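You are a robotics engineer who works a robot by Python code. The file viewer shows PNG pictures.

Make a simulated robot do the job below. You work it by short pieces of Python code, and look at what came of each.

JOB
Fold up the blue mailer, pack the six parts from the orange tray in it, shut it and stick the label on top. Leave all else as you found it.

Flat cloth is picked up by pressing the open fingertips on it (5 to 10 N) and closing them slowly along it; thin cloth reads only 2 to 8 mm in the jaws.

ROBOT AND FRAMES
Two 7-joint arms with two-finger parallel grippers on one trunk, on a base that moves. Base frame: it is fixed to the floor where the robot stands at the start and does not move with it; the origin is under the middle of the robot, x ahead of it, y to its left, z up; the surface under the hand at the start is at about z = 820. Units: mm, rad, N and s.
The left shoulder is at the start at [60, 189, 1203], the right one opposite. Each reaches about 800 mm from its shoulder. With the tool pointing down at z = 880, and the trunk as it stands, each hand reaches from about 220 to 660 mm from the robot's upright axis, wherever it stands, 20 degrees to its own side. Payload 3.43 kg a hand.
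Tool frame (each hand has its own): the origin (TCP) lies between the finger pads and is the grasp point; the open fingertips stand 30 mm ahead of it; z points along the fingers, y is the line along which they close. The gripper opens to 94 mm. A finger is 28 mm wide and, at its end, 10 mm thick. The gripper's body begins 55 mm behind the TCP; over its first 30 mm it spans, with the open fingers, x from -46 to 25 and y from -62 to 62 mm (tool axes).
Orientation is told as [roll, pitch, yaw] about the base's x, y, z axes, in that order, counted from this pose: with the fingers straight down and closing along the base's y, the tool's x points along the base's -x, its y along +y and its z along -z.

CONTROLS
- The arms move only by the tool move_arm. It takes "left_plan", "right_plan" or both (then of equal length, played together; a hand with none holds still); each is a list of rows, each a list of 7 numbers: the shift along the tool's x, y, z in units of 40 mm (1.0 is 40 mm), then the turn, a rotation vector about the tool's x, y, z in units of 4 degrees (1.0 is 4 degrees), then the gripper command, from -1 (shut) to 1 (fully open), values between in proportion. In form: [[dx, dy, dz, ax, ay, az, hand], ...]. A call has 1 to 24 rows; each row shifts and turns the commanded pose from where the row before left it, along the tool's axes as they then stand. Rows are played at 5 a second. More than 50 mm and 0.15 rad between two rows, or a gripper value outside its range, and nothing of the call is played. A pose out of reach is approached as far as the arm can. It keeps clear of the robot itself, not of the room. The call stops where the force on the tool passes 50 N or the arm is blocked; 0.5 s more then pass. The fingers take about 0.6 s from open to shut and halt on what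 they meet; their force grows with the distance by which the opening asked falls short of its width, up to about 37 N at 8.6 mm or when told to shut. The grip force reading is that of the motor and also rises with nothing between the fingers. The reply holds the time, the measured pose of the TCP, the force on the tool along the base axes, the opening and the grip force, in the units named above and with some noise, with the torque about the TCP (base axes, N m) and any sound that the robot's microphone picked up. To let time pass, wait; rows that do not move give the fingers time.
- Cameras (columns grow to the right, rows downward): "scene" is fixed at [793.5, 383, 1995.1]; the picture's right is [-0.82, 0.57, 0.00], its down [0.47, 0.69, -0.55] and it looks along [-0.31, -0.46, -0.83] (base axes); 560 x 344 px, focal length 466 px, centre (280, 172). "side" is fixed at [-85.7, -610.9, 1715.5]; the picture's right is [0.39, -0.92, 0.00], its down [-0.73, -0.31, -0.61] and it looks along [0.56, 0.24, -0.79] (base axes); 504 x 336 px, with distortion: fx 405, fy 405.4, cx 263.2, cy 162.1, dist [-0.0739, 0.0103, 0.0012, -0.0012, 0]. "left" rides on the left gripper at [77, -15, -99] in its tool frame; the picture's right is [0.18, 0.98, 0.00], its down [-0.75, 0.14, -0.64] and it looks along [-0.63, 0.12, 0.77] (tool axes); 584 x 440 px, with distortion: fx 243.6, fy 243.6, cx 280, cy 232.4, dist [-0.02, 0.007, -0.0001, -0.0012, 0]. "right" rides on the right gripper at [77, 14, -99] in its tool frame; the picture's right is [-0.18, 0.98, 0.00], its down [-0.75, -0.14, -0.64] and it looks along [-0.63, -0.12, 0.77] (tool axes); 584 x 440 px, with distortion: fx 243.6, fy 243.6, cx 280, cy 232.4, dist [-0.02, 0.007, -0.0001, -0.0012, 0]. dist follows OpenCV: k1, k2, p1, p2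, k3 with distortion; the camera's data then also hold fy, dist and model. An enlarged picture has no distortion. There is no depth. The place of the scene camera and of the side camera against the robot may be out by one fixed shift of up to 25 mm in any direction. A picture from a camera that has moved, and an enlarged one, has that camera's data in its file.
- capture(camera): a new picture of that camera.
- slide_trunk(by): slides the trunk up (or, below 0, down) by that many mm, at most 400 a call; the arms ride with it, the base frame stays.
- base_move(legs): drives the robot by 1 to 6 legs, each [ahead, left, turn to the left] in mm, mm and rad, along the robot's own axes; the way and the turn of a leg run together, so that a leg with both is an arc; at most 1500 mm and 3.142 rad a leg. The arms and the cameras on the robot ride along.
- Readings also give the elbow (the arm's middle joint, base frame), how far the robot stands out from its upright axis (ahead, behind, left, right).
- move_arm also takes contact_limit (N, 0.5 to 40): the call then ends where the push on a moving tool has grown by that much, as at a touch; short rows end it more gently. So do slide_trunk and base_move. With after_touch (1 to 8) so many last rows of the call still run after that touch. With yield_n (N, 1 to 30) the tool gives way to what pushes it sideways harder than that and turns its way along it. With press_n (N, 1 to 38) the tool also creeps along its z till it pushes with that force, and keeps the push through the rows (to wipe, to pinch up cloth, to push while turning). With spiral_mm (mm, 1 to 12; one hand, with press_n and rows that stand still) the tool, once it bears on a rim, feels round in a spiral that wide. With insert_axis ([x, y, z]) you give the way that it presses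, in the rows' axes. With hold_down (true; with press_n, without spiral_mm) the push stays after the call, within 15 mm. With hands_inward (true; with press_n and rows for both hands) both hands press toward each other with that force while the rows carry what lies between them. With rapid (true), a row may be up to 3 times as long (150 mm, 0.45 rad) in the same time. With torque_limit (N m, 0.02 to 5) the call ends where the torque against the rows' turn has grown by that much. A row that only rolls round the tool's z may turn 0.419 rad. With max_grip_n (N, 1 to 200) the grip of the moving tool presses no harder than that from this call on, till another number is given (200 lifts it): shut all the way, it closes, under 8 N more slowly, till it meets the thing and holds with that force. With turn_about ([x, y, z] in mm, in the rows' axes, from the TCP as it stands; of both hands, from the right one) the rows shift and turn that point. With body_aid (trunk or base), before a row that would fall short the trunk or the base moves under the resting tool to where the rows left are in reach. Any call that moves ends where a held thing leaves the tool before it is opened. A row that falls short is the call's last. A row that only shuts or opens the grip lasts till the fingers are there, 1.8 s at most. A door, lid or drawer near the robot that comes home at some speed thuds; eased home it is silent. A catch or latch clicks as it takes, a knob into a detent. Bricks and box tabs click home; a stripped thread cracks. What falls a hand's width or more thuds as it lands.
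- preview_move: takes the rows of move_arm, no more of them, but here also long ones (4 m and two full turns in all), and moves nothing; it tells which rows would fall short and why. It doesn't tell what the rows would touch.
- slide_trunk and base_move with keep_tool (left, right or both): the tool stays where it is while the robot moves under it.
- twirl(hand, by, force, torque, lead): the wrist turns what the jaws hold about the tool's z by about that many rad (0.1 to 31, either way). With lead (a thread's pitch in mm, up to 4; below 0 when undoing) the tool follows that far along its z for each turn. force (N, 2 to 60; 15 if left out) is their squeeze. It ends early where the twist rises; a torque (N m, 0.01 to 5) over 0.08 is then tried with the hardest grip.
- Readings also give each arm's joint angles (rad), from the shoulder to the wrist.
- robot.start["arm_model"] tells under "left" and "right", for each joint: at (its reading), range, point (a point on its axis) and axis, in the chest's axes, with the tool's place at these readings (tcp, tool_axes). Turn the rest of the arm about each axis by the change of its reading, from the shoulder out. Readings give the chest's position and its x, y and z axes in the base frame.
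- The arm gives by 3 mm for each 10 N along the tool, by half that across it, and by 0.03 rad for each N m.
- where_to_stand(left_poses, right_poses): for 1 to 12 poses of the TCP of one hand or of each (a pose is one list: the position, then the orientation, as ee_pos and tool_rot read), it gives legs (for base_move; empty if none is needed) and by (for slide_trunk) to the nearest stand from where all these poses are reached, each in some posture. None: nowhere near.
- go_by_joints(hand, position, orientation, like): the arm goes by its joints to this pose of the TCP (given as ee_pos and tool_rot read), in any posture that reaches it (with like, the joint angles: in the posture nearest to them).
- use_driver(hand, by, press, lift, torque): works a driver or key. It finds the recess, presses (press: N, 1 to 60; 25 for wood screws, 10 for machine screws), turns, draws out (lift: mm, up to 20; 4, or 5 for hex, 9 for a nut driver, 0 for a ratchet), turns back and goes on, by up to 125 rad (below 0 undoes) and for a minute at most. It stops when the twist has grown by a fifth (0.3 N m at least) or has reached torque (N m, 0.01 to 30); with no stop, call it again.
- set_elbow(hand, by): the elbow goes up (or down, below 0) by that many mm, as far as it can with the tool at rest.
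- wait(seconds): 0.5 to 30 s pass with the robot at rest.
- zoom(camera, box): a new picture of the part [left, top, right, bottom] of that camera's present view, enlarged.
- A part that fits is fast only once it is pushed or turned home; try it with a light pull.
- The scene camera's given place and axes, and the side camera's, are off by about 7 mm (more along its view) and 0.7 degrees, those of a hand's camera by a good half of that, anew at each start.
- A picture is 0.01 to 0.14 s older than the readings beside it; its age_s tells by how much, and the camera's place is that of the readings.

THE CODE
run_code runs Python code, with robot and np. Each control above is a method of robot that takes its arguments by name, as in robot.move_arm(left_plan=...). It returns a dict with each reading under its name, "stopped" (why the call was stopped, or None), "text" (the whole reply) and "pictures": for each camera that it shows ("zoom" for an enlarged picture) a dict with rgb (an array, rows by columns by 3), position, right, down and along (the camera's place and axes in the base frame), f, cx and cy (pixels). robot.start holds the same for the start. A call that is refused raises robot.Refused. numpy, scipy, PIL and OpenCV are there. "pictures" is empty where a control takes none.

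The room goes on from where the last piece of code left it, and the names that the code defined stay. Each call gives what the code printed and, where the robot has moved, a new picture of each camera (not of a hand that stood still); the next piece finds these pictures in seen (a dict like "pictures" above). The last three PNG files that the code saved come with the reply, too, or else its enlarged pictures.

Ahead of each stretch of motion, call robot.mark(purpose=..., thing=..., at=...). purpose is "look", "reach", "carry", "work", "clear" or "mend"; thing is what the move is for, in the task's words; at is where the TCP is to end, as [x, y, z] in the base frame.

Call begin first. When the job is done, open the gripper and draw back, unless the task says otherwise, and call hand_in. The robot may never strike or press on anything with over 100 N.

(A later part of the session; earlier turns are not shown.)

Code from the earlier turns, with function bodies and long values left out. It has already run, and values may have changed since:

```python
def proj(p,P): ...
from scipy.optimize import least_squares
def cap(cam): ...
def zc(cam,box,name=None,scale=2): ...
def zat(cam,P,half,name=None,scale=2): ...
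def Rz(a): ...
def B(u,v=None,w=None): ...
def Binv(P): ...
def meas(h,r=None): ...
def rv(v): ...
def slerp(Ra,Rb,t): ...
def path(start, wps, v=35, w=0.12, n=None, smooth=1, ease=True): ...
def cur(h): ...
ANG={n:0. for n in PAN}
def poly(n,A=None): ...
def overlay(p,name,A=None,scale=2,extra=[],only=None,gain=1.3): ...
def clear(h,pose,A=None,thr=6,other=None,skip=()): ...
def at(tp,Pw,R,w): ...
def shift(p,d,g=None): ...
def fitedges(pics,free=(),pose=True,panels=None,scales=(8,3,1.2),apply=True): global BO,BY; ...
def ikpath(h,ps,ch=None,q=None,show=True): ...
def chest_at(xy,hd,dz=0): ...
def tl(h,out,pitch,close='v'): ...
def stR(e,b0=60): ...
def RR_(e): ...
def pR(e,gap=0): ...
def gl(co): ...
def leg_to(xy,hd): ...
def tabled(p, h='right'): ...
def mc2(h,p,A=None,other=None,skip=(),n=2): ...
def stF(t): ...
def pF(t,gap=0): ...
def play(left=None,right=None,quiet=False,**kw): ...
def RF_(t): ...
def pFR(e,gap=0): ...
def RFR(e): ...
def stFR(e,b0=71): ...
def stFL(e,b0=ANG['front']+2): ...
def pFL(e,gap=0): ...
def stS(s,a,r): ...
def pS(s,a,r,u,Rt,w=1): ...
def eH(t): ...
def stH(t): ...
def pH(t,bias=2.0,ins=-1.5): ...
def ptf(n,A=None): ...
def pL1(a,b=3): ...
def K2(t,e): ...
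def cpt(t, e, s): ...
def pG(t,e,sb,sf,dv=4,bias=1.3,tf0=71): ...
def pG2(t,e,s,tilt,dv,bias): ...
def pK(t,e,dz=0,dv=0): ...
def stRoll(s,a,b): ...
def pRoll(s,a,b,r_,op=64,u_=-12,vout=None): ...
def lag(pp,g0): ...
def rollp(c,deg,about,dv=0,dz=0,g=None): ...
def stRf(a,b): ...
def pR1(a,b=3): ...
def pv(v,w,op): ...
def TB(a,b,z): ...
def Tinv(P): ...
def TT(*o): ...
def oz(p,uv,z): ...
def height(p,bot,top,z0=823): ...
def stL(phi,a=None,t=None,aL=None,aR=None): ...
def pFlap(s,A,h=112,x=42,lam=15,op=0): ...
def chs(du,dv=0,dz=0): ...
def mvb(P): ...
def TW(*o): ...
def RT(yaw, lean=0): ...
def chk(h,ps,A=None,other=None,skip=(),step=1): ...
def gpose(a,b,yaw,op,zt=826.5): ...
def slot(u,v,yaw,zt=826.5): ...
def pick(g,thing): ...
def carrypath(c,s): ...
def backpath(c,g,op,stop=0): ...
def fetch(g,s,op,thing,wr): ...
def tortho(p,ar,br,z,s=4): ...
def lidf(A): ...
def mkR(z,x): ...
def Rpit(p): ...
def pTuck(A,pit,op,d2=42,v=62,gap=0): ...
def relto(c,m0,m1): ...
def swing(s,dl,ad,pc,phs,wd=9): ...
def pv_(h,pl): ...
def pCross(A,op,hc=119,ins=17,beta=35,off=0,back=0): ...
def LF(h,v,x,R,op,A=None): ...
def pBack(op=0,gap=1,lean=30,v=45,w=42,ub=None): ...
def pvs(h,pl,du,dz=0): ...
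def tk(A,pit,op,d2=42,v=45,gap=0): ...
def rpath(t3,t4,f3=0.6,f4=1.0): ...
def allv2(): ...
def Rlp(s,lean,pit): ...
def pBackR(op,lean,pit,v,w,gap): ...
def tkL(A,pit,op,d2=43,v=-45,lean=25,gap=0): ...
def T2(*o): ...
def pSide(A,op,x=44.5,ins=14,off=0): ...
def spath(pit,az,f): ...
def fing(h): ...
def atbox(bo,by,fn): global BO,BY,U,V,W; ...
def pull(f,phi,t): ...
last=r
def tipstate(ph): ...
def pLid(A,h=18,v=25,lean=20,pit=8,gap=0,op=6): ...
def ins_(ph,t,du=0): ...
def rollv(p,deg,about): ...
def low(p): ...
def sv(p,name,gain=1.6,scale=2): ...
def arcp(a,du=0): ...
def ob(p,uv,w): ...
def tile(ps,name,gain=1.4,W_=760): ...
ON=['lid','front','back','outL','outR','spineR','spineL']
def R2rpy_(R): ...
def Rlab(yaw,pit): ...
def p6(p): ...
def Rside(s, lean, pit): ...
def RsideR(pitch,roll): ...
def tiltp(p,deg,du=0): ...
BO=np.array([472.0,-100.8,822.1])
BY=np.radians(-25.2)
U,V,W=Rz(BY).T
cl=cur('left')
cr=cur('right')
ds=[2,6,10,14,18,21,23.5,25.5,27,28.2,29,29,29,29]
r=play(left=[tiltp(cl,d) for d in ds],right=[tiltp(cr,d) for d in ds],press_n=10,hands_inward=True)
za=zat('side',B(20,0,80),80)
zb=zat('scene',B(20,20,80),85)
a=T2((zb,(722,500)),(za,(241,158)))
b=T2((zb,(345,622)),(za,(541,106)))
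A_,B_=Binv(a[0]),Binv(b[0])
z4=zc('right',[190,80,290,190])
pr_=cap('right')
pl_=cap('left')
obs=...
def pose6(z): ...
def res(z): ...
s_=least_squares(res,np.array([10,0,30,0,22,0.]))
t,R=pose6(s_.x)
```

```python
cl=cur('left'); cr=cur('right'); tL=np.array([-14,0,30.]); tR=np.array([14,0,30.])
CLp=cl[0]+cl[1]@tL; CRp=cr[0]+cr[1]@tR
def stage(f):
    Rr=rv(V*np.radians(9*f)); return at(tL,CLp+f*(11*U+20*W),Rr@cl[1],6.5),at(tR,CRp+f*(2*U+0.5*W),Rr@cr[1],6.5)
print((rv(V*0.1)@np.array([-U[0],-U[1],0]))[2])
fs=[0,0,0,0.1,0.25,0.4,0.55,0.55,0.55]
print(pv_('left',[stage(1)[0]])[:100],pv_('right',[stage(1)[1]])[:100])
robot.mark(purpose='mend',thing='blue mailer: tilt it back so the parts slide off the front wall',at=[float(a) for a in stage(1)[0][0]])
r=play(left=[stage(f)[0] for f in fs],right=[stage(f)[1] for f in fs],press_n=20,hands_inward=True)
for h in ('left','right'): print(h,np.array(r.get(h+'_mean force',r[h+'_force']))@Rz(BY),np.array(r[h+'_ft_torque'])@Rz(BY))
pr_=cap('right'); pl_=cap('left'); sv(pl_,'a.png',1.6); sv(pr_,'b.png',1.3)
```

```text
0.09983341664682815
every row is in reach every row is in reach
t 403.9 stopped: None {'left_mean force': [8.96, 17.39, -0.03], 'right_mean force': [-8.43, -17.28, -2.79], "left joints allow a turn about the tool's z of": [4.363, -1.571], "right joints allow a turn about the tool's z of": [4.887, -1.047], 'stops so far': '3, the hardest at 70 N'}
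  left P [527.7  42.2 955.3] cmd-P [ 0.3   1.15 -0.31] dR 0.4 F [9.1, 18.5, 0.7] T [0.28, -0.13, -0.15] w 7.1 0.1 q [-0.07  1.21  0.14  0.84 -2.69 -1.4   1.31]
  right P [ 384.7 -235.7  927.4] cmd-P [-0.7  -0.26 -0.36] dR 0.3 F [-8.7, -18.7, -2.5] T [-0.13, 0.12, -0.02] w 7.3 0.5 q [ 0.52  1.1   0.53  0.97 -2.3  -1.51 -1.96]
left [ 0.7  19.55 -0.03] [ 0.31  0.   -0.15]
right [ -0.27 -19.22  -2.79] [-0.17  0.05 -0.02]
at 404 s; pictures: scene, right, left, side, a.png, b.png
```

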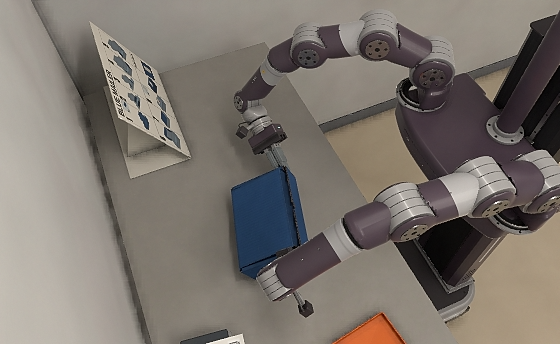

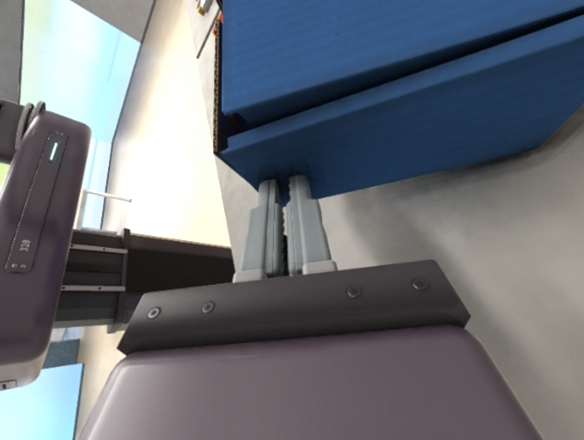

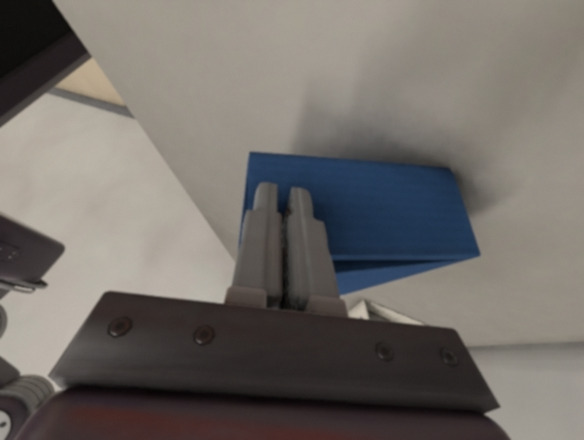

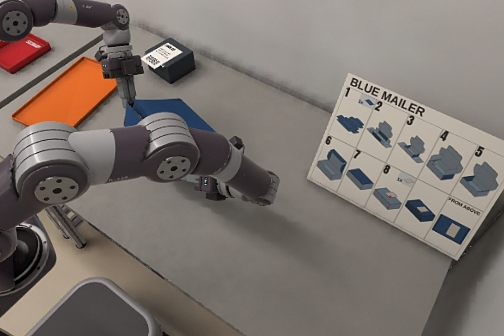

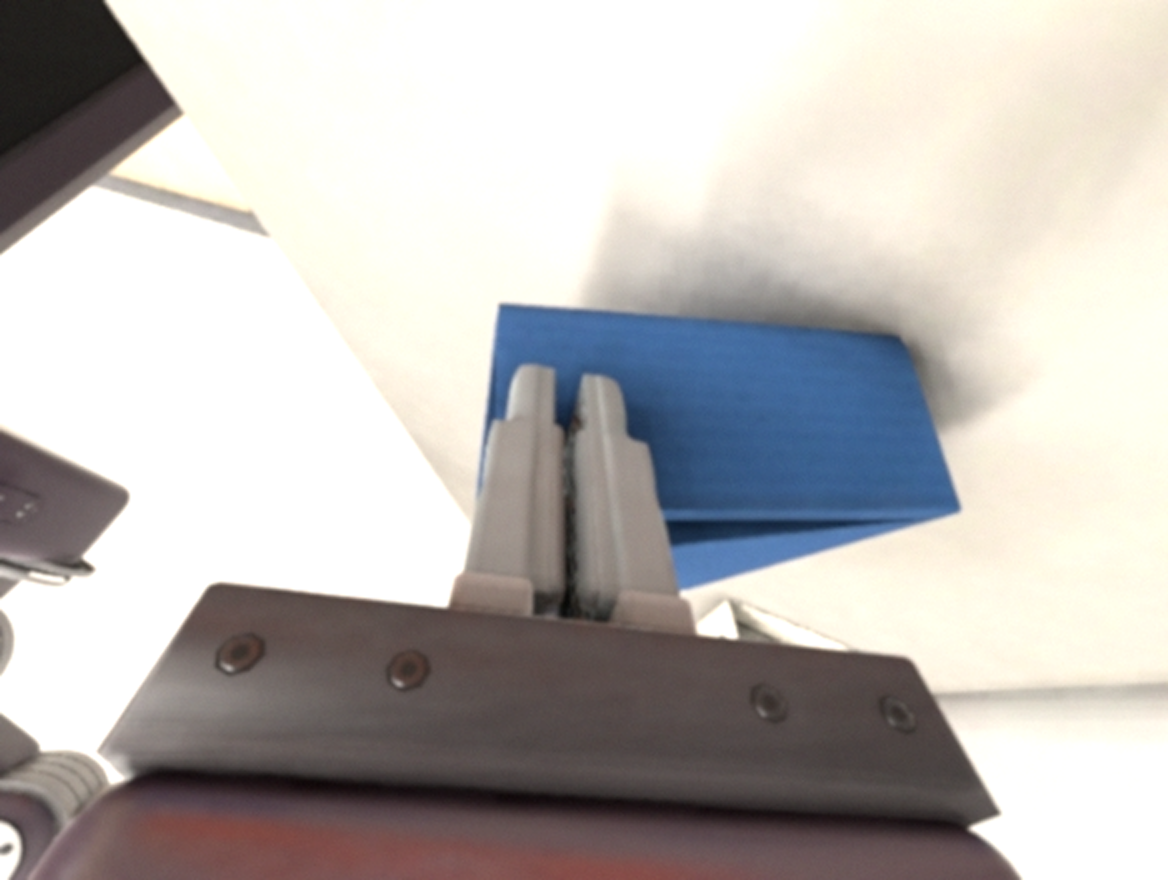

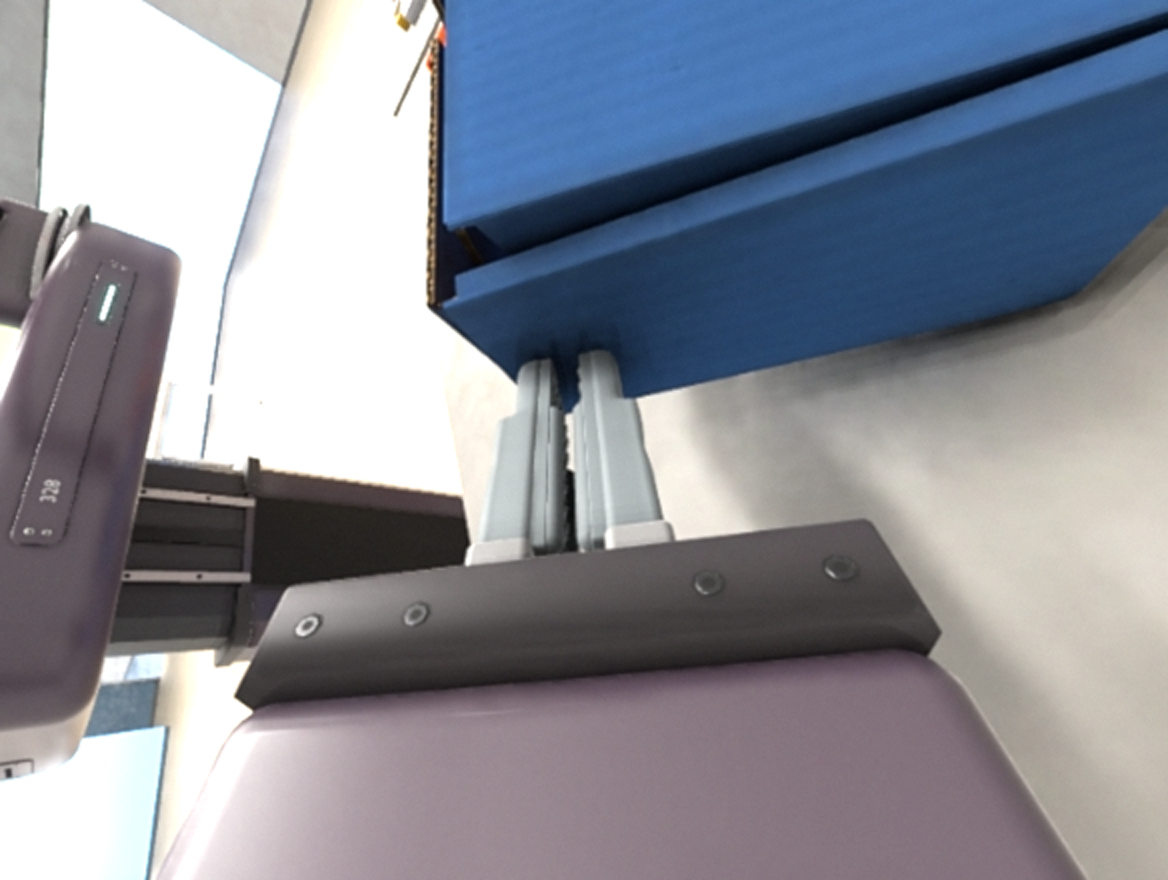

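```python
za=zat('side',B(20,0,80),80); zb=zat('scene',B(20,20,80),85); sv(za,'a.png'); sv(zb,'b.png')
obs=[(pr_,(220,153.5),(-81.5,-124.8,73)),(pr_,(538,148),(81.5,-124.8,-0.8)),(pl_,(250,152),(-81.5,124.8,-0.8)),(pl_,(451,168),(81.5,124.8,-0.8)),(pl_,(480,255),(81.5,124.8,73))]
def fit6(z0):
    s_=least_squares(res,np.array(z0,float)); print(s_.x.round(1),res(s_.x).round(1)); t,R=pose6(s_.x)
    print([Binv(t+R@np.array(Q)).round(1).tolist() for Q in [(81.5,124.8,-1.5),(81.5,-124.8,-1.5),(-81.5,124.8,-1.5),(-81.5,-124.8,-1.5)]])
    for h,tp_ in (('left',tL),('right',tR)): m=meas(h); print(h,((m[0]+m[1]@tp_-t)@R).round(1),Binv(m[0]+m[1]@tp_).round(1))
    return s_.x
z6=fit6([10,0,30,0,22,0.])
```

```text
[15.1 -1.  38.  -0.9 27.  -0.7] [ 1.1 -0.6 -0.9 -1.4  1.2 -0.  -1.3  0.8 -0.6 -0.1]
[[88.0, 122.5, -2.6], [86.0, -127.1, 1.8], [-57.2, 125.0, 71.4], [-59.2, -124.6, 75.8]]
left [-65.6 125.7  55.5] [-17.1 126.3 115. ]
right [ -61.8 -126.7   38.8] [ -23.3 -126.3  102.9]
at 404 s; pictures: a.png, b.png
```

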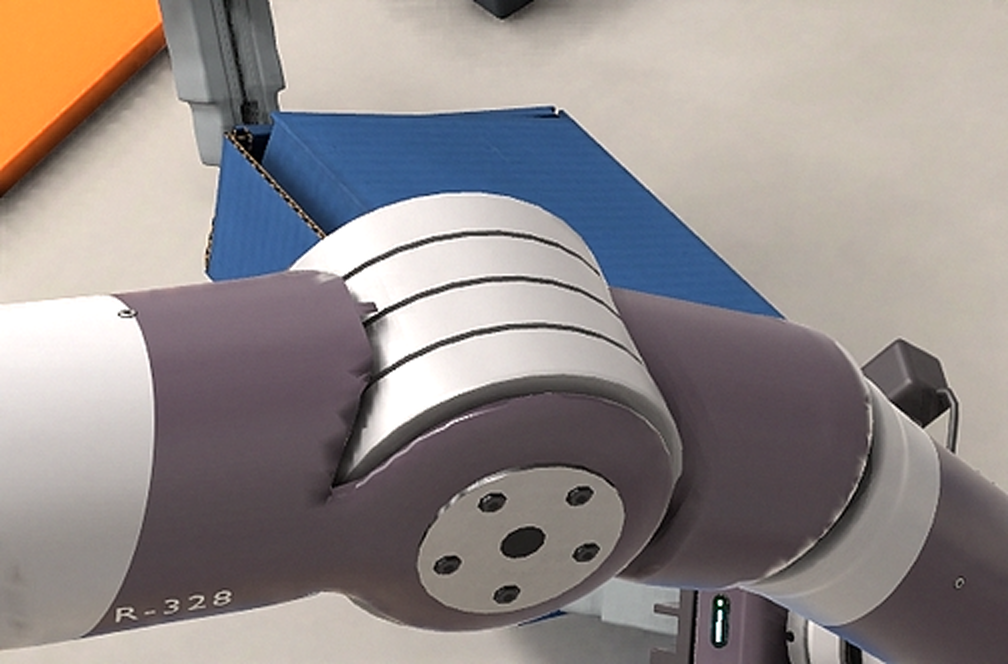

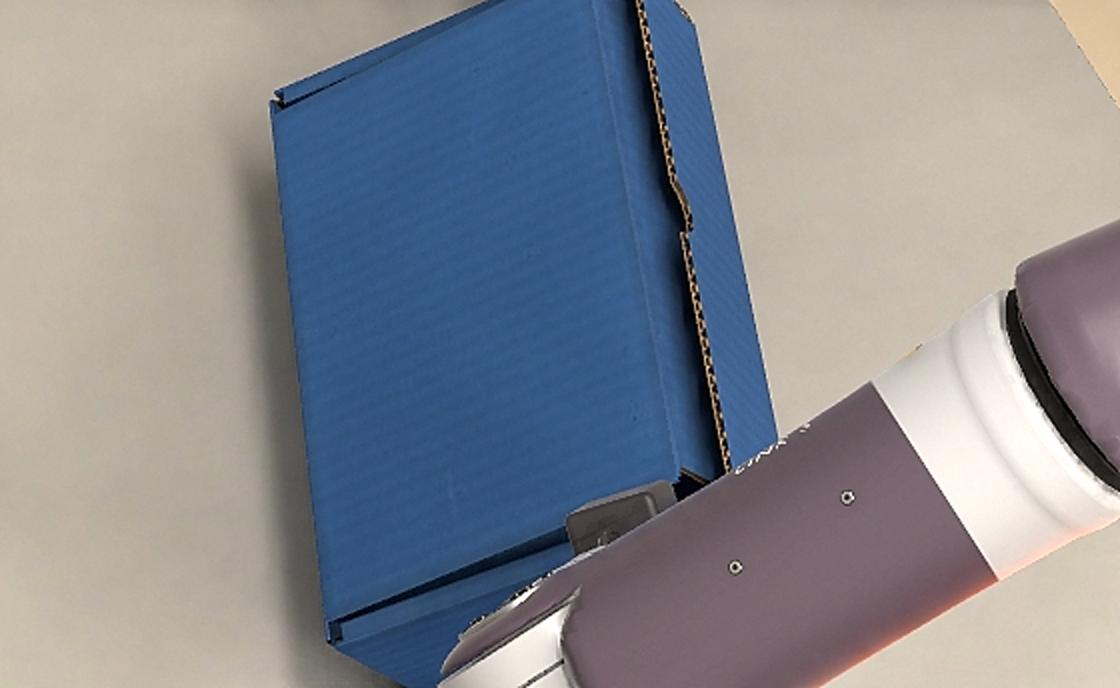

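```python
t,R=pose6(z6)
z2=zat('scene',t+R@np.array([-74,110,76.]),14); z3=zat('side',t+R@np.array([-74,110,76.]),12); z4=zc('right',[200,95,280,165]); z5=zat('scene',t+R@np.array([0,116,76.]),30)
tile([z2,z3,z4,z5],'c.png',4.0)
for h in ('left','right'): print(h,last[h+'_mean force'],last[h+'_ft_torque'])
print([k for k in last if 'sound' in k or 'heard' in k])
```

```text
left [8.96, 17.39, -0.03] [0.28, -0.13, -0.15]
right [-8.43, -17.28, -2.79] [-0.13, 0.12, -0.02]
[]
at 404 s; pictures: c.png
```

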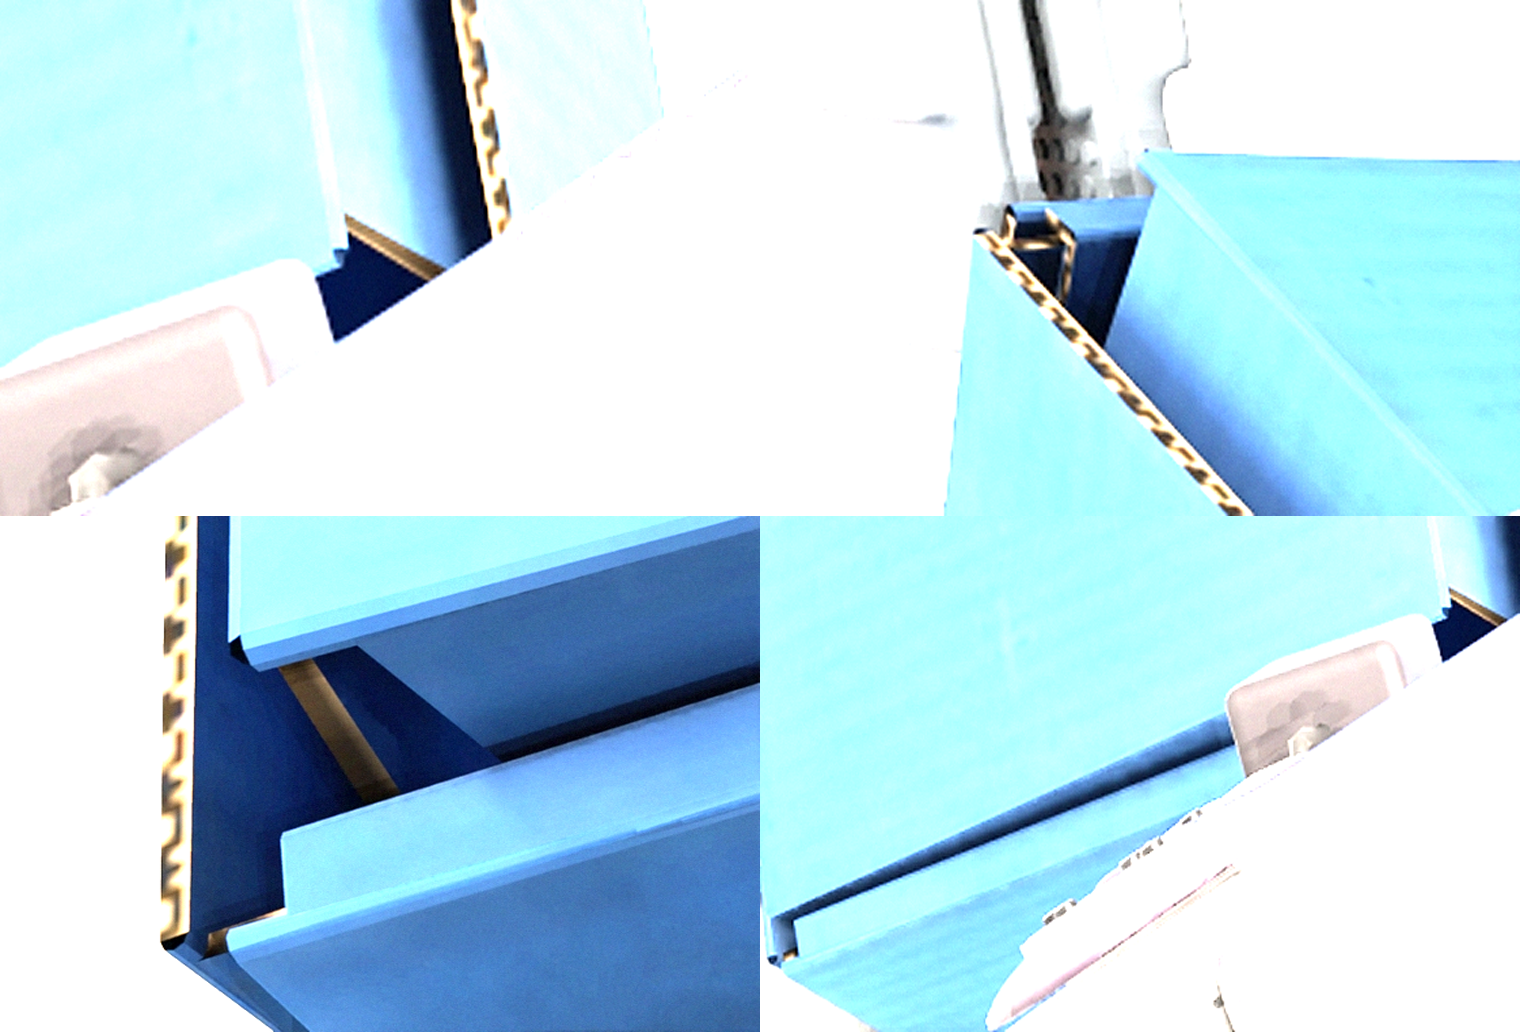

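```python
cl=cur('left'); cr=cur('right'); PIV=B(87,0,-1)
def tl2(p,tp_,deg,roll,du=0):
    C=p[0]+p[1]@tp_; Rr=rv(V*np.radians(deg)); return at(tp_,PIV+Rr@(C-PIV)+du*U,rv(V*np.radians(roll))@p[1],6.5)
ds=[0,1,2.5,4,5.2,6,6,6,6]
print(pv_('left',[tl2(cl,tL,6,2)])[:100],pv_('right',[tl2(cr,tR,6,5)])[:100])
robot.mark(purpose='mend',thing='blue mailer: tilt it back so the parts slide off the front wall',at=[float(a) for a in tl2(cl,tL,6,2)[0]])
r=play(left=[tl2(cl,tL,d,d/3) for d in ds],right=[tl2(cr,tR,d,d*5/6) for d in ds],press_n=20,hands_inward=True)
for h in ('left','right'): print(h,np.array(r.get(h+'_mean force',r[h+'_force']))@Rz(BY),np.array(r[h+'_ft_torque'])@Rz(BY))
pr_=cap('right'); pl_=cap('left'); sv(pl_,'a.png',1.6); sv(pr_,'b.png',1.3)
```

```text
every row is in reach every row is in reach
t 405.9 stopped: None {'left_mean force': [8.66, 17.52, 0.63], 'right_mean force': [-9.0, -17.96, -2.46], "left joints allow a turn about the tool's z of": [4.363, -1.571], "right joints allow a turn about the tool's z of": [4.887, -1.222], 'stops so far': '3, the hardest at 70 N'}
  left P [540.   35.7 964.1] cmd-P [-0.24  0.83  1.21] dR 0.5 F [8.5, 17.3, 0.3] T [0.32, -0.15, -0.13] w 7.1 0.0 q [-0.07  1.33  0.04  0.69 -2.69 -1.54  1.38]
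  right P [ 395.1 -240.3  937.6] cmd-P [ 0.16 -0.37  0.6 ] dR 0.3 F [-8.0, -18.5, -2.5] T [-0.1, 0.09, 0.02] w 7.3 0.2 q [ 0.51  1.16  0.46  0.91 -2.31 -1.59 -1.84]
left [ 0.38 19.54  0.63] [ 0.35  0.   -0.13]
right [ -0.5  -20.08  -2.46] [-0.13  0.04  0.02]
at 406 s; pictures: scene, right, left, side, a.png, b.png
```

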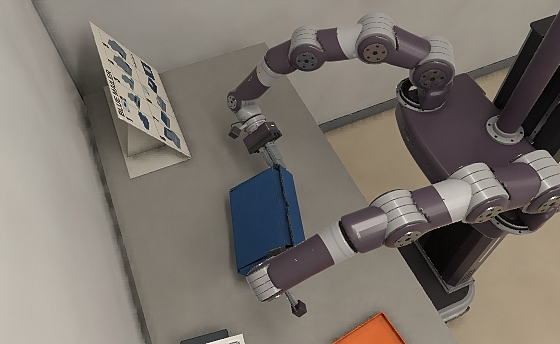

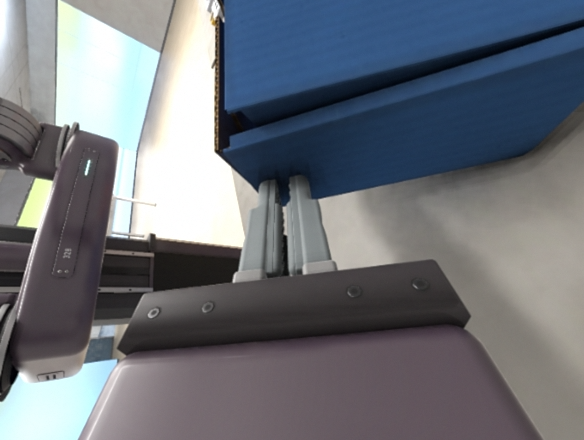

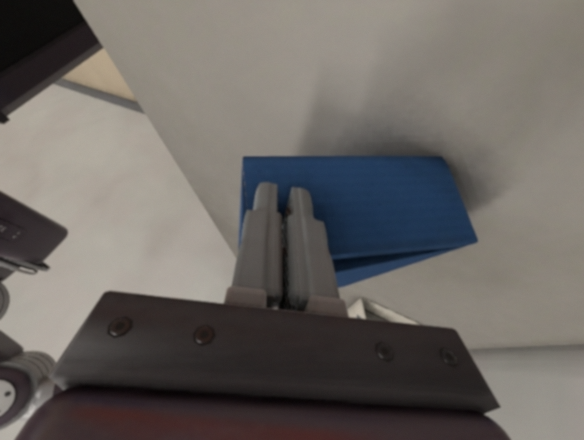

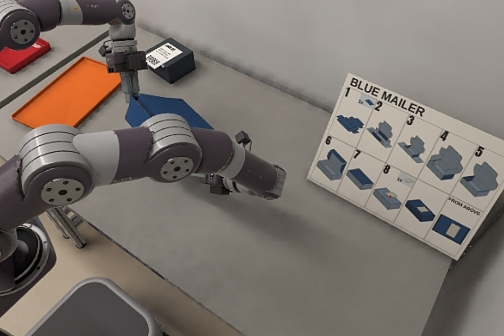

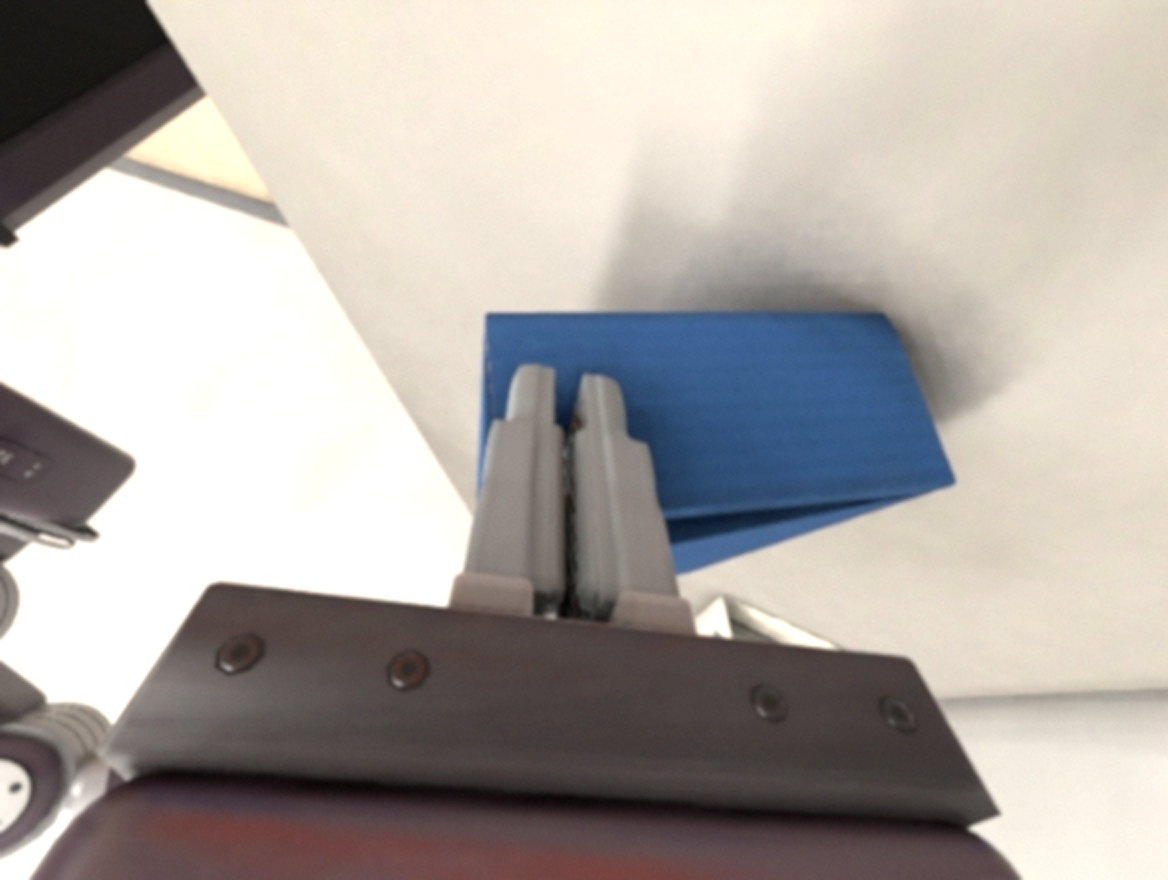

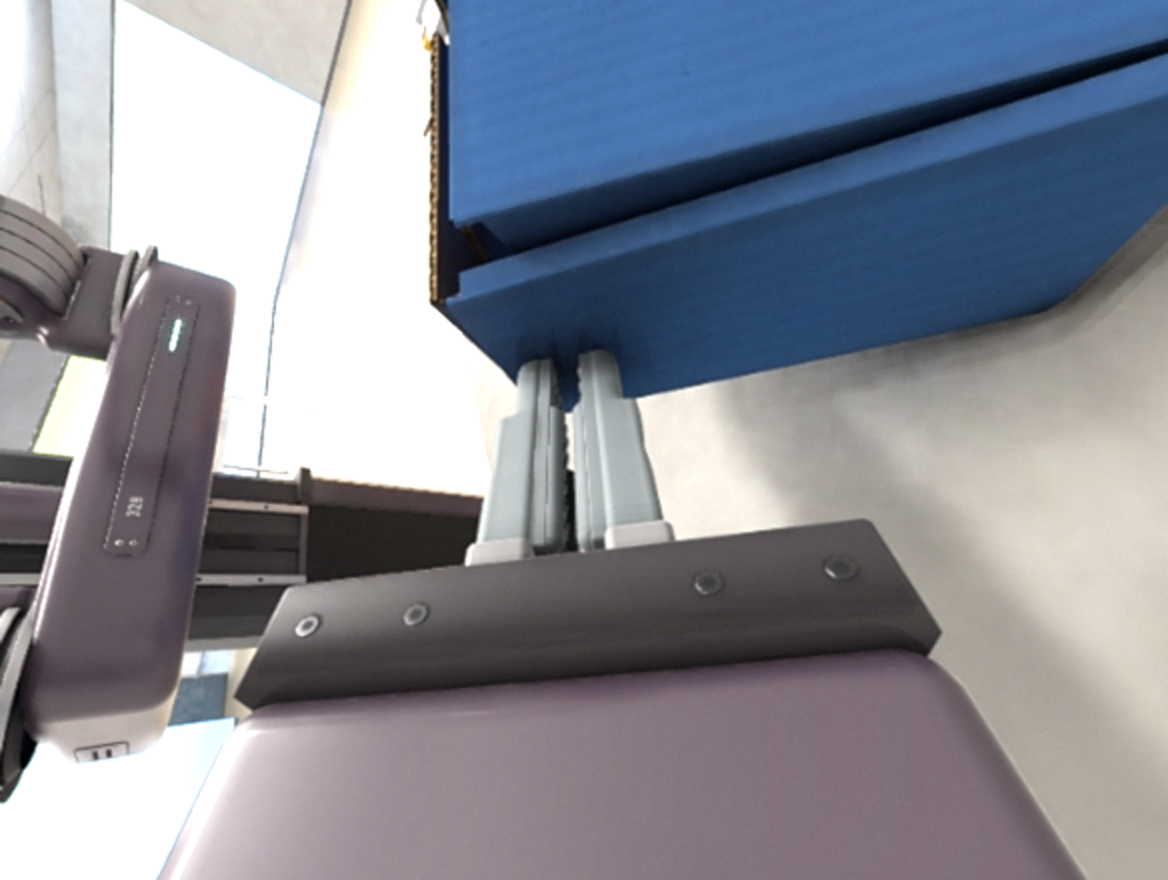

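```python
obs=[(pr_,(222,152),(-81.5,-124.8,73)),(pr_,(526,155),(81.5,-124.8,-0.8)),(pl_,(243,156.5),(-81.5,124.8,-0.8)),(pl_,(443,156.5),(81.5,124.8,-0.8)),(pl_,(478,241.5),(81.5,124.8,73))]
z6=fit6([15,0,40,0,32,0.]); th=z6[4]
t,R=pose6(z6); e=t+R@np.array([81.5,0,-1]); PIV=np.array([e[0],e[1],821.1]); print(Binv(PIV))
cl=cur('left'); cr=cur('right')
fs=[0.0,0.04,0.12,0.22,0.33,0.44,0.55,0.66,0.76,0.85,0.92,0.97,1.0,1.0]
PL=[tl2(cl,tL,-th*f,-th*f) for f in fs]; PR=[tl2(cr,tR,-th*f,-th*f) for f in fs]
print(Binv(PL[-1][0]+PL[-1][1]@tL),Binv(PR[-1][0]+PR[-1][1]@tR))
print(pv_('left',PL)[:100],pv_('right',PR)[:100])
```

```text
[19.7 -0.8 46.5 -0.3 34.6 -0.7] [ 0.9 -0.5 -0.7 -1.   0.8 -0.1 -0.9  0.7 -0.6 -0.1]
[[87.2, 122.9, -2.2], [84.6, -126.7, 0.1], [-47.0, 125.1, 90.4], [-49.5, -124.5, 92.6]]
left [-65.2 125.4  50.7] [ -3.9 125.6 124.1]
right [ -62.5 -126.1   36.8] [ -12.1 -126.   113.4]
[86.19 -1.87 -1.  ]
[-59.02 125.58  50.82] [ -59.65 -125.99   37.32]
every row is in reach every row is in reach
at 406 s; pictures: scene, side
```

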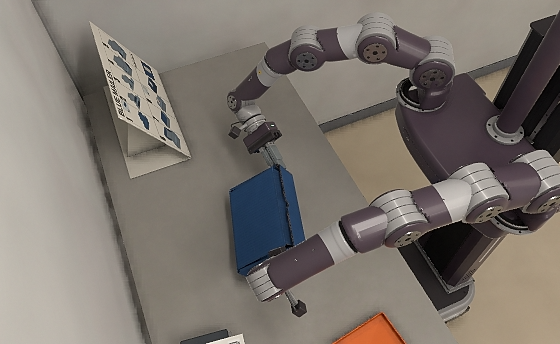

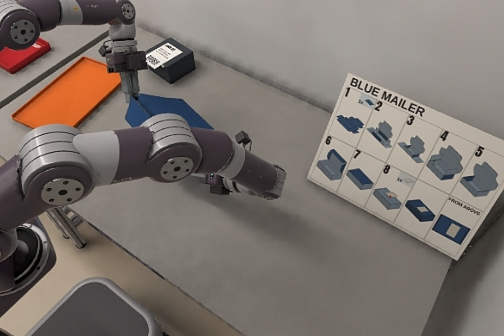

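```python
robot.mark(purpose='mend',thing='blue mailer: set it flat again',at=[float(a) for a in PL[-1][0]])
r=play(left=PL,right=PR,press_n=18,hands_inward=True)
for h in ('left','right'): print(h,np.array(r.get(h+'_mean force',r[h+'_force']))@Rz(BY),np.array(r[h+'_ft_torque'])@Rz(BY))
pr_=cap('right'); pl_=cap('left')
za=zat('side',B(0,0,60),70); zb=zat('scene',B(0,10,60),85)
BO=BO+4.7*U-1*V; ANG.update(dict(front=85,back=88,lid=87))
pics=[za,zb,pl_,pr_]
fitedges(pics,free=('front','back','lid'),scales=(2.5,1.0)); U,V,W=Rz(BY).T
overlay(zb,'a.png',only=ON); overlay(pr_,'b.png',only=ON)
z2=zat('scene',B(-76,100,70),18); sv(z2,'c.png',3.5)
```

```text
t 409.0 stopped: None {"left joints allow a turn about the tool's z of": [3.665, -2.793], "right joints allow a turn about the tool's z of": [5.76, -0.349], 'stops so far': '3, the hardest at 70 N'}
  left P [479.8  64.6 892.5] cmd-P [-0.02 -0.56 -0.69] dR 0.5 F [7.6, 14.9, 0.0] T [0.29, -0.14, 0.05] w 7.1 0.0 q [-0.01  0.71  0.72  1.32 -2.01 -0.61  0.27]
  right P [ 349.1 -220.8  863.8] cmd-P [ 1.57  1.41 -1.53] dR 0.2 F [-7.7, -15.1, 0.6] T [-0.01, 0.01, 0.04] w 7.2 0.2 q [ 0.58  0.98  0.81  1.08 -2.12 -1.18 -2.69]
left [ 0.53 16.72  0.  ] [ 0.32 -0.    0.05]
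right [ -0.54 -16.94   0.6 ] [-0.01  0.    0.04]
fit [ 473.6  -103.98  822.1 ] -25.79 {'front': np.float64(86.4), 'back': np.float64(88.8), 'lid': np.float64(84.6)} inliers 341 of 1846
at 409 s; pictures: scene, right, left, side, a.png, b.png, c.png
```

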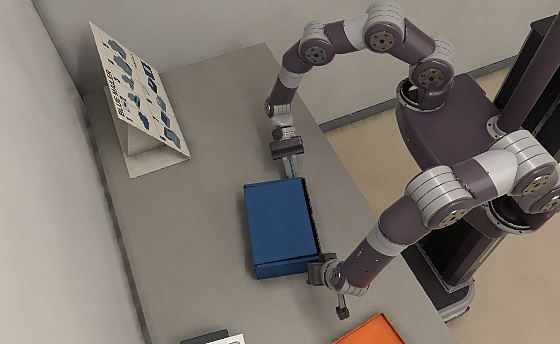

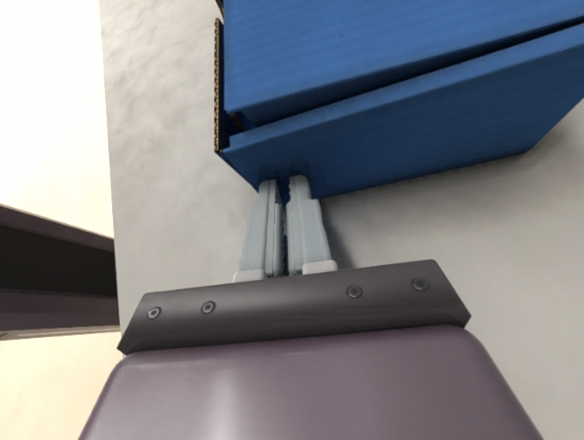

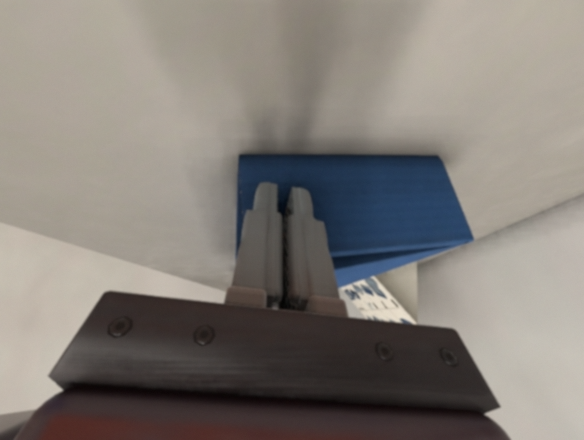

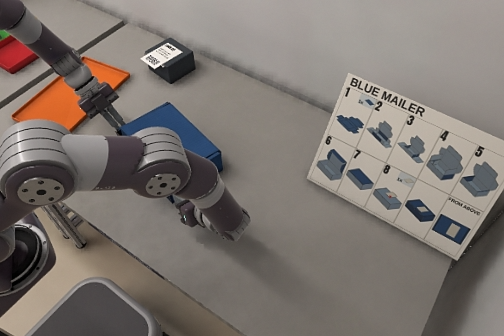

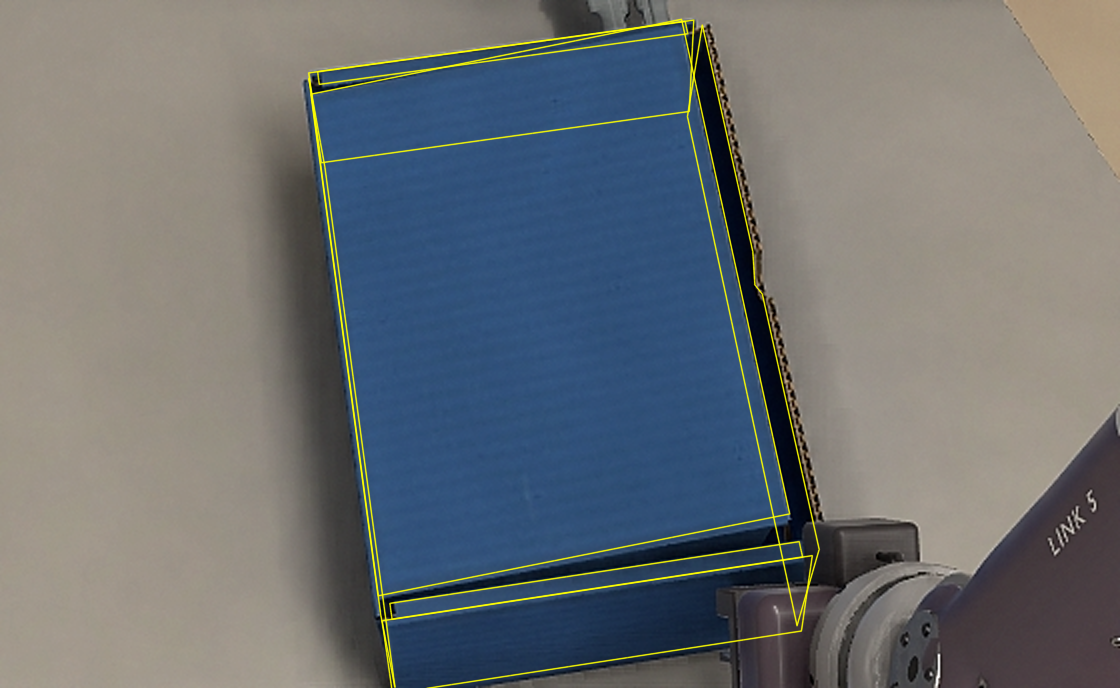

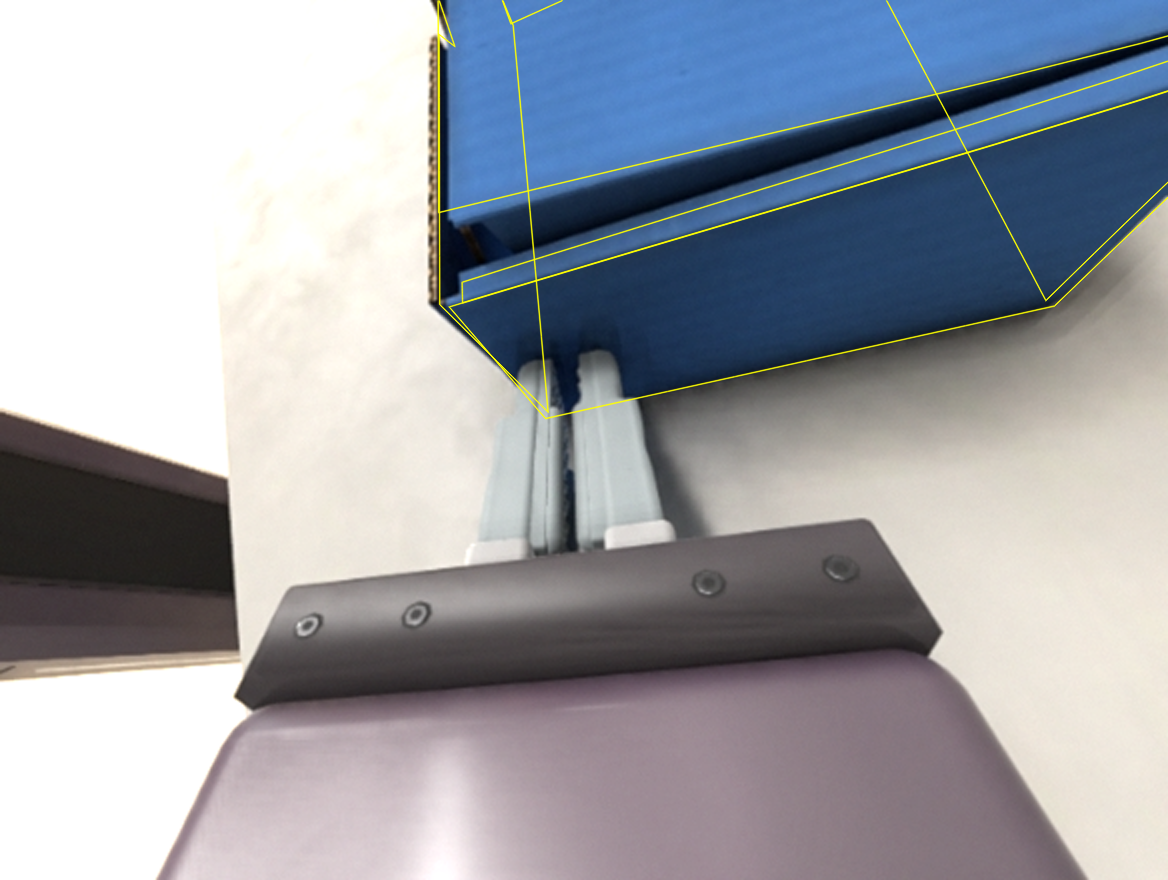

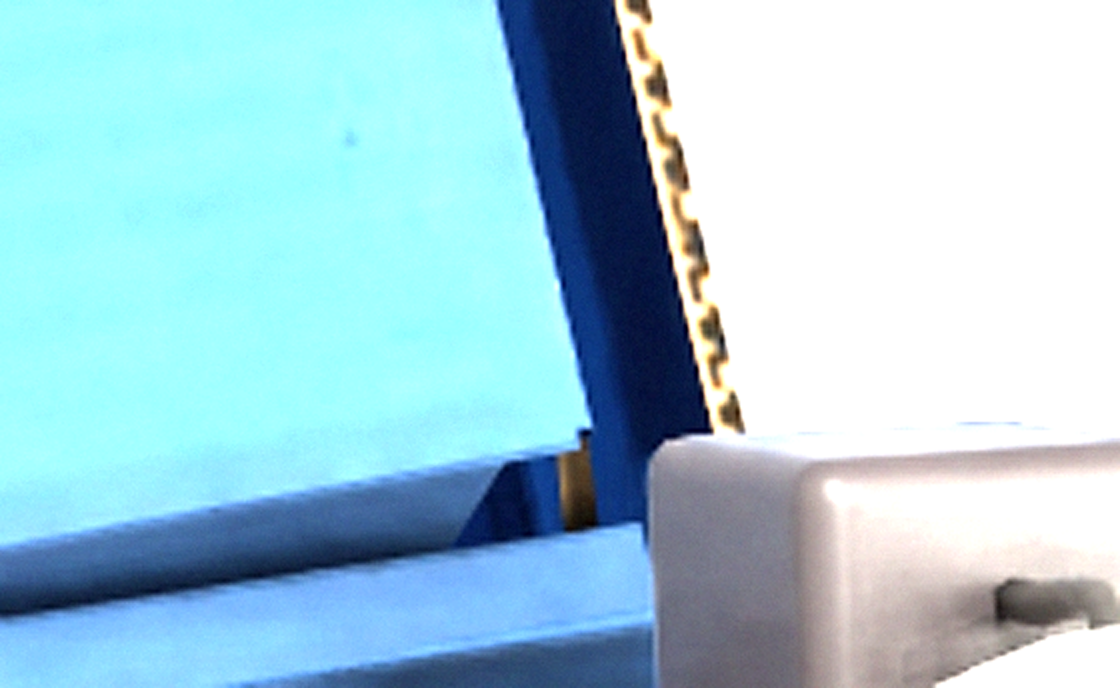

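```python
ANG.update(dict(front=85.5,back=88.5,lid=86.5)); cl=cur('left'); cr=cur('right')
tipl=np.array([14,-8,30.]); RL1=Rside(1,26,6)
pP=at(tipl,B(-58,-5,86),RL1,6.5); print(mc2('left',pP,n=3))
wl=[shift(cl,12*V+1*W),shift(cl,24*V+25*W),(shift(cl,10*V+66*W)[0],slerp(cl[1],RL1,0.4),cl[2]),shift(pP,30*V+28*W),shift(pP,14*W)]
pl=path(cl,wl,v=26,w=0.1)
RR1=RsideR(38,-2); tF=np.array([0,13.25,22.])
pF=at(tF,B(-88,-88,62),RR1,6.5); print(mc2('right',pF,n=4)); print(mc2('right',shift(pF,8*U),dict(ANG,front=91.5),n=6))
wr=[shift(cr,-14*V),(cr[0]-20*V-32*U+14*W,slerp(cr[1],RR1,0.4),cr[2]),(shift(pF,-20*U-35*V)[0],RR1,cr[2]),shift(pF,-14*U)]
pr=path(cr,wr,n=len(pl))
print(len(pl)); print(pv_('left',pl)[:200]); print(pv_('right',pr)[:200])
print([mc2('left',p,n=1) for p in pl]); print([mc2('right',p,other=q,n=1) for p,q in zip(pr,pl)]); print(clear('right',shift(pF,8*U),None,1,shift(pP,-14*W)))
```

```text
f-/lid 1 f+/lid 4 f-/tuck 12
F+/front -5 F+/outR 0 f+/front 0 F+/earFR 1
F+/front -5 F+/spineR -4 F+/inR -4 F+/tuck -2 F+/lid -1 f+/front 0
11
every row is in reach
every row is in reach
['f-/outL 15', 'f-/outL 22', 'f-/outL 29', 'f-/lid 28', 'f-/lid 24', 'f-/lid 21', 'f-/lid 23', 'f-/lid 26', 'f-/lid 25', 'f-/lid 20', 'f-/lid 14']
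['f+/outR 9', 'f+/outR 15', 'f+/outR 19', 'f+/outR 19', 'f+/outR 13', 'f+/front 9', 'f+/front 14', 'F+/front 16', 'F+/front 13', 'F+/front 11', 'F+/front 9']
{'f+/front': -4.2, 'F+/front': -2.9, 'F+/lid': -1.1, 'f+/tuck': 0.9, 'F+/tuck': -2.5, 'F+/earFR': 0.6, 'F+/outR': 0.1, 'F+/spineR': -3.7, 'F+/inR': -3.7, 'hands': 48.0}
at 409 s; pictures: scene, side
```

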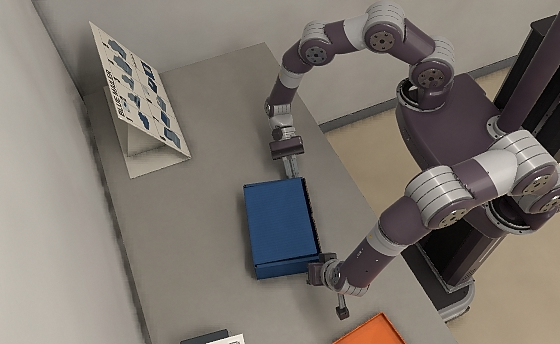

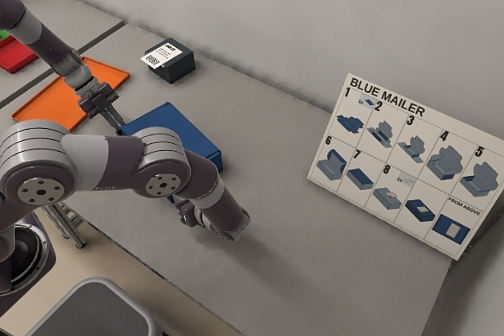

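```python
RR1=Rz(np.radians(-24))@RsideR(36,-2); print((Rz(BY).T@RR1).round(2))
tF=np.array([8,13.25,30.])
pF=at(tF,B(-87,-72,62),RR1,6.5); print(mc2('right',pF,n=4)); print(mc2('right',shift(pF,7*U),dict(ANG,front=91.5,lid=91.5),n=6))
wr=[shift(cr,-14*V),(cr[0]-22*V-34*U+12*W,slerp(cr[1],RR1,0.4),cr[2]),(shift(pF,-22*U-40*V)[0],slerp(cr[1],RR1,0.9),cr[2]),shift(pF,-13*U)]
pr=path(cr,wr,n=len(pl))
print(pv_('right',pr+[shift(pF,8*U)])[:200])
print([mc2('right',p,other=q,n=1) for p,q in zip(pr,pl)]); print(clear('right',shift(pF,7*U),None,1,shift(pP,-14*W)))
ikpath('right',[pr[-1]])
```

```text
[[ 0.26  0.91  0.31]
 [ 0.53 -0.41  0.75]
 [ 0.81 -0.03 -0.59]]
f+/front -0 F+/front 4 f+/tuck 8 F+/tuck 13
f+/front -0 f+/tuck 3 f+/lid 5 F+/front 5 F+/lid 8 F+/tuck 9
every row is in reach
['f+/outR 10', 'f-/outR 16', 'f-/outR 20', 'f+/outR 21', 'f+/outR 17', 'f+/front 11', 'f+/earFR 13', 'f+/front 18', 'f+/front 18', 'f+/front 14', 'f+/front 12']
{'f+/front': -4.8, 'F+/front': -1.4, 'hands': 44.0}
   [-124.  -93.   74.] [ 0.42  0.16  1.63  1.26 -1.43 -0.92 -2.97] 4.0
at 409 s; pictures: scene, side
```

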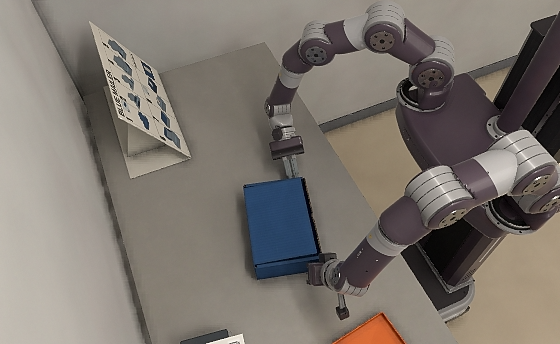

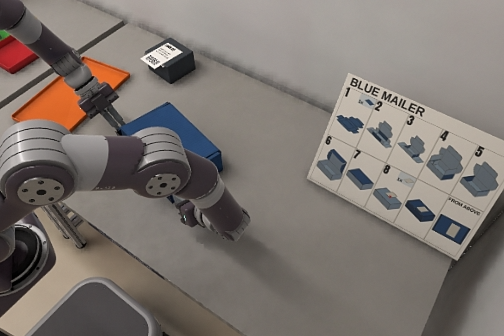

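```python
RR1=Rz(np.radians(-22))@RsideR(38,-2)@Rz(np.radians(25)); print((Rz(BY).T@RR1).round(2))
cs_=[np.array([x,13.25,30.]) for x in (-14,14)]; tF=max(cs_,key=lambda c:(RR1@c)@U); print(tF)
pF=at(tF,B(-86.3,-72,56),RR1,6.5); print(mc2('right',pF,n=4)); print(mc2('right',shift(pF,6*U),dict(ANG,front=91.5,lid=91.5),n=6))
wr=[shift(cr,-14*V),(cr[0]-24*V-36*U+12*W,slerp(cr[1],RR1,0.4),cr[2]),(shift(pF,-24*U-40*V)[0],slerp(cr[1],RR1,0.9),cr[2]),shift(pF,-13*U)]
pr=path(cr,wr,n=len(pl)); tx=pv_('right',pr+[shift(pF,8*U)]); print(tx[:200])
print([mc2('right',p,other=q,n=1) for p,q in zip(pr,pl)]); print(clear('right',shift(pF,7*U),None,1,shift(pP,-14*W)))
ikpath('right',[pr[5],pr[-1]])
```

```text
[[ 0.62  0.73  0.28]
 [ 0.35 -0.58  0.74]
 [ 0.7  -0.36 -0.62]]
[14.   13.25 30.  ]
f+/front 2 F+/front 3 f+/tuck 8 f-/front 12
f+/front 2 F+/front 4 f+/tuck 4 F+/tuck 8 F+/lid 8 f+/lid 11
every row is in reach
['f+/outR 12', 'f-/outR 17', 'table 20', 'f-/outR 23', 'f+/outR 21', 'f+/outR 15', 'f+/front 13', 'f+/front 18', 'f+/front 20', 'f+/front 18', 'f+/front 13']
{'f+/front': -3.4, 'F+/front': -2.3, 'hands': 47.0}
   [-111. -165.   59.] [ 0.68  0.69  1.01  1.41 -1.86 -0.99 -2.74] 0.0
   [-126.  -91.   70.] [ 0.4   0.47  1.19  1.6  -1.29 -0.94 -2.8 ] 0.0
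at 409 s; pictures: scene, side
```

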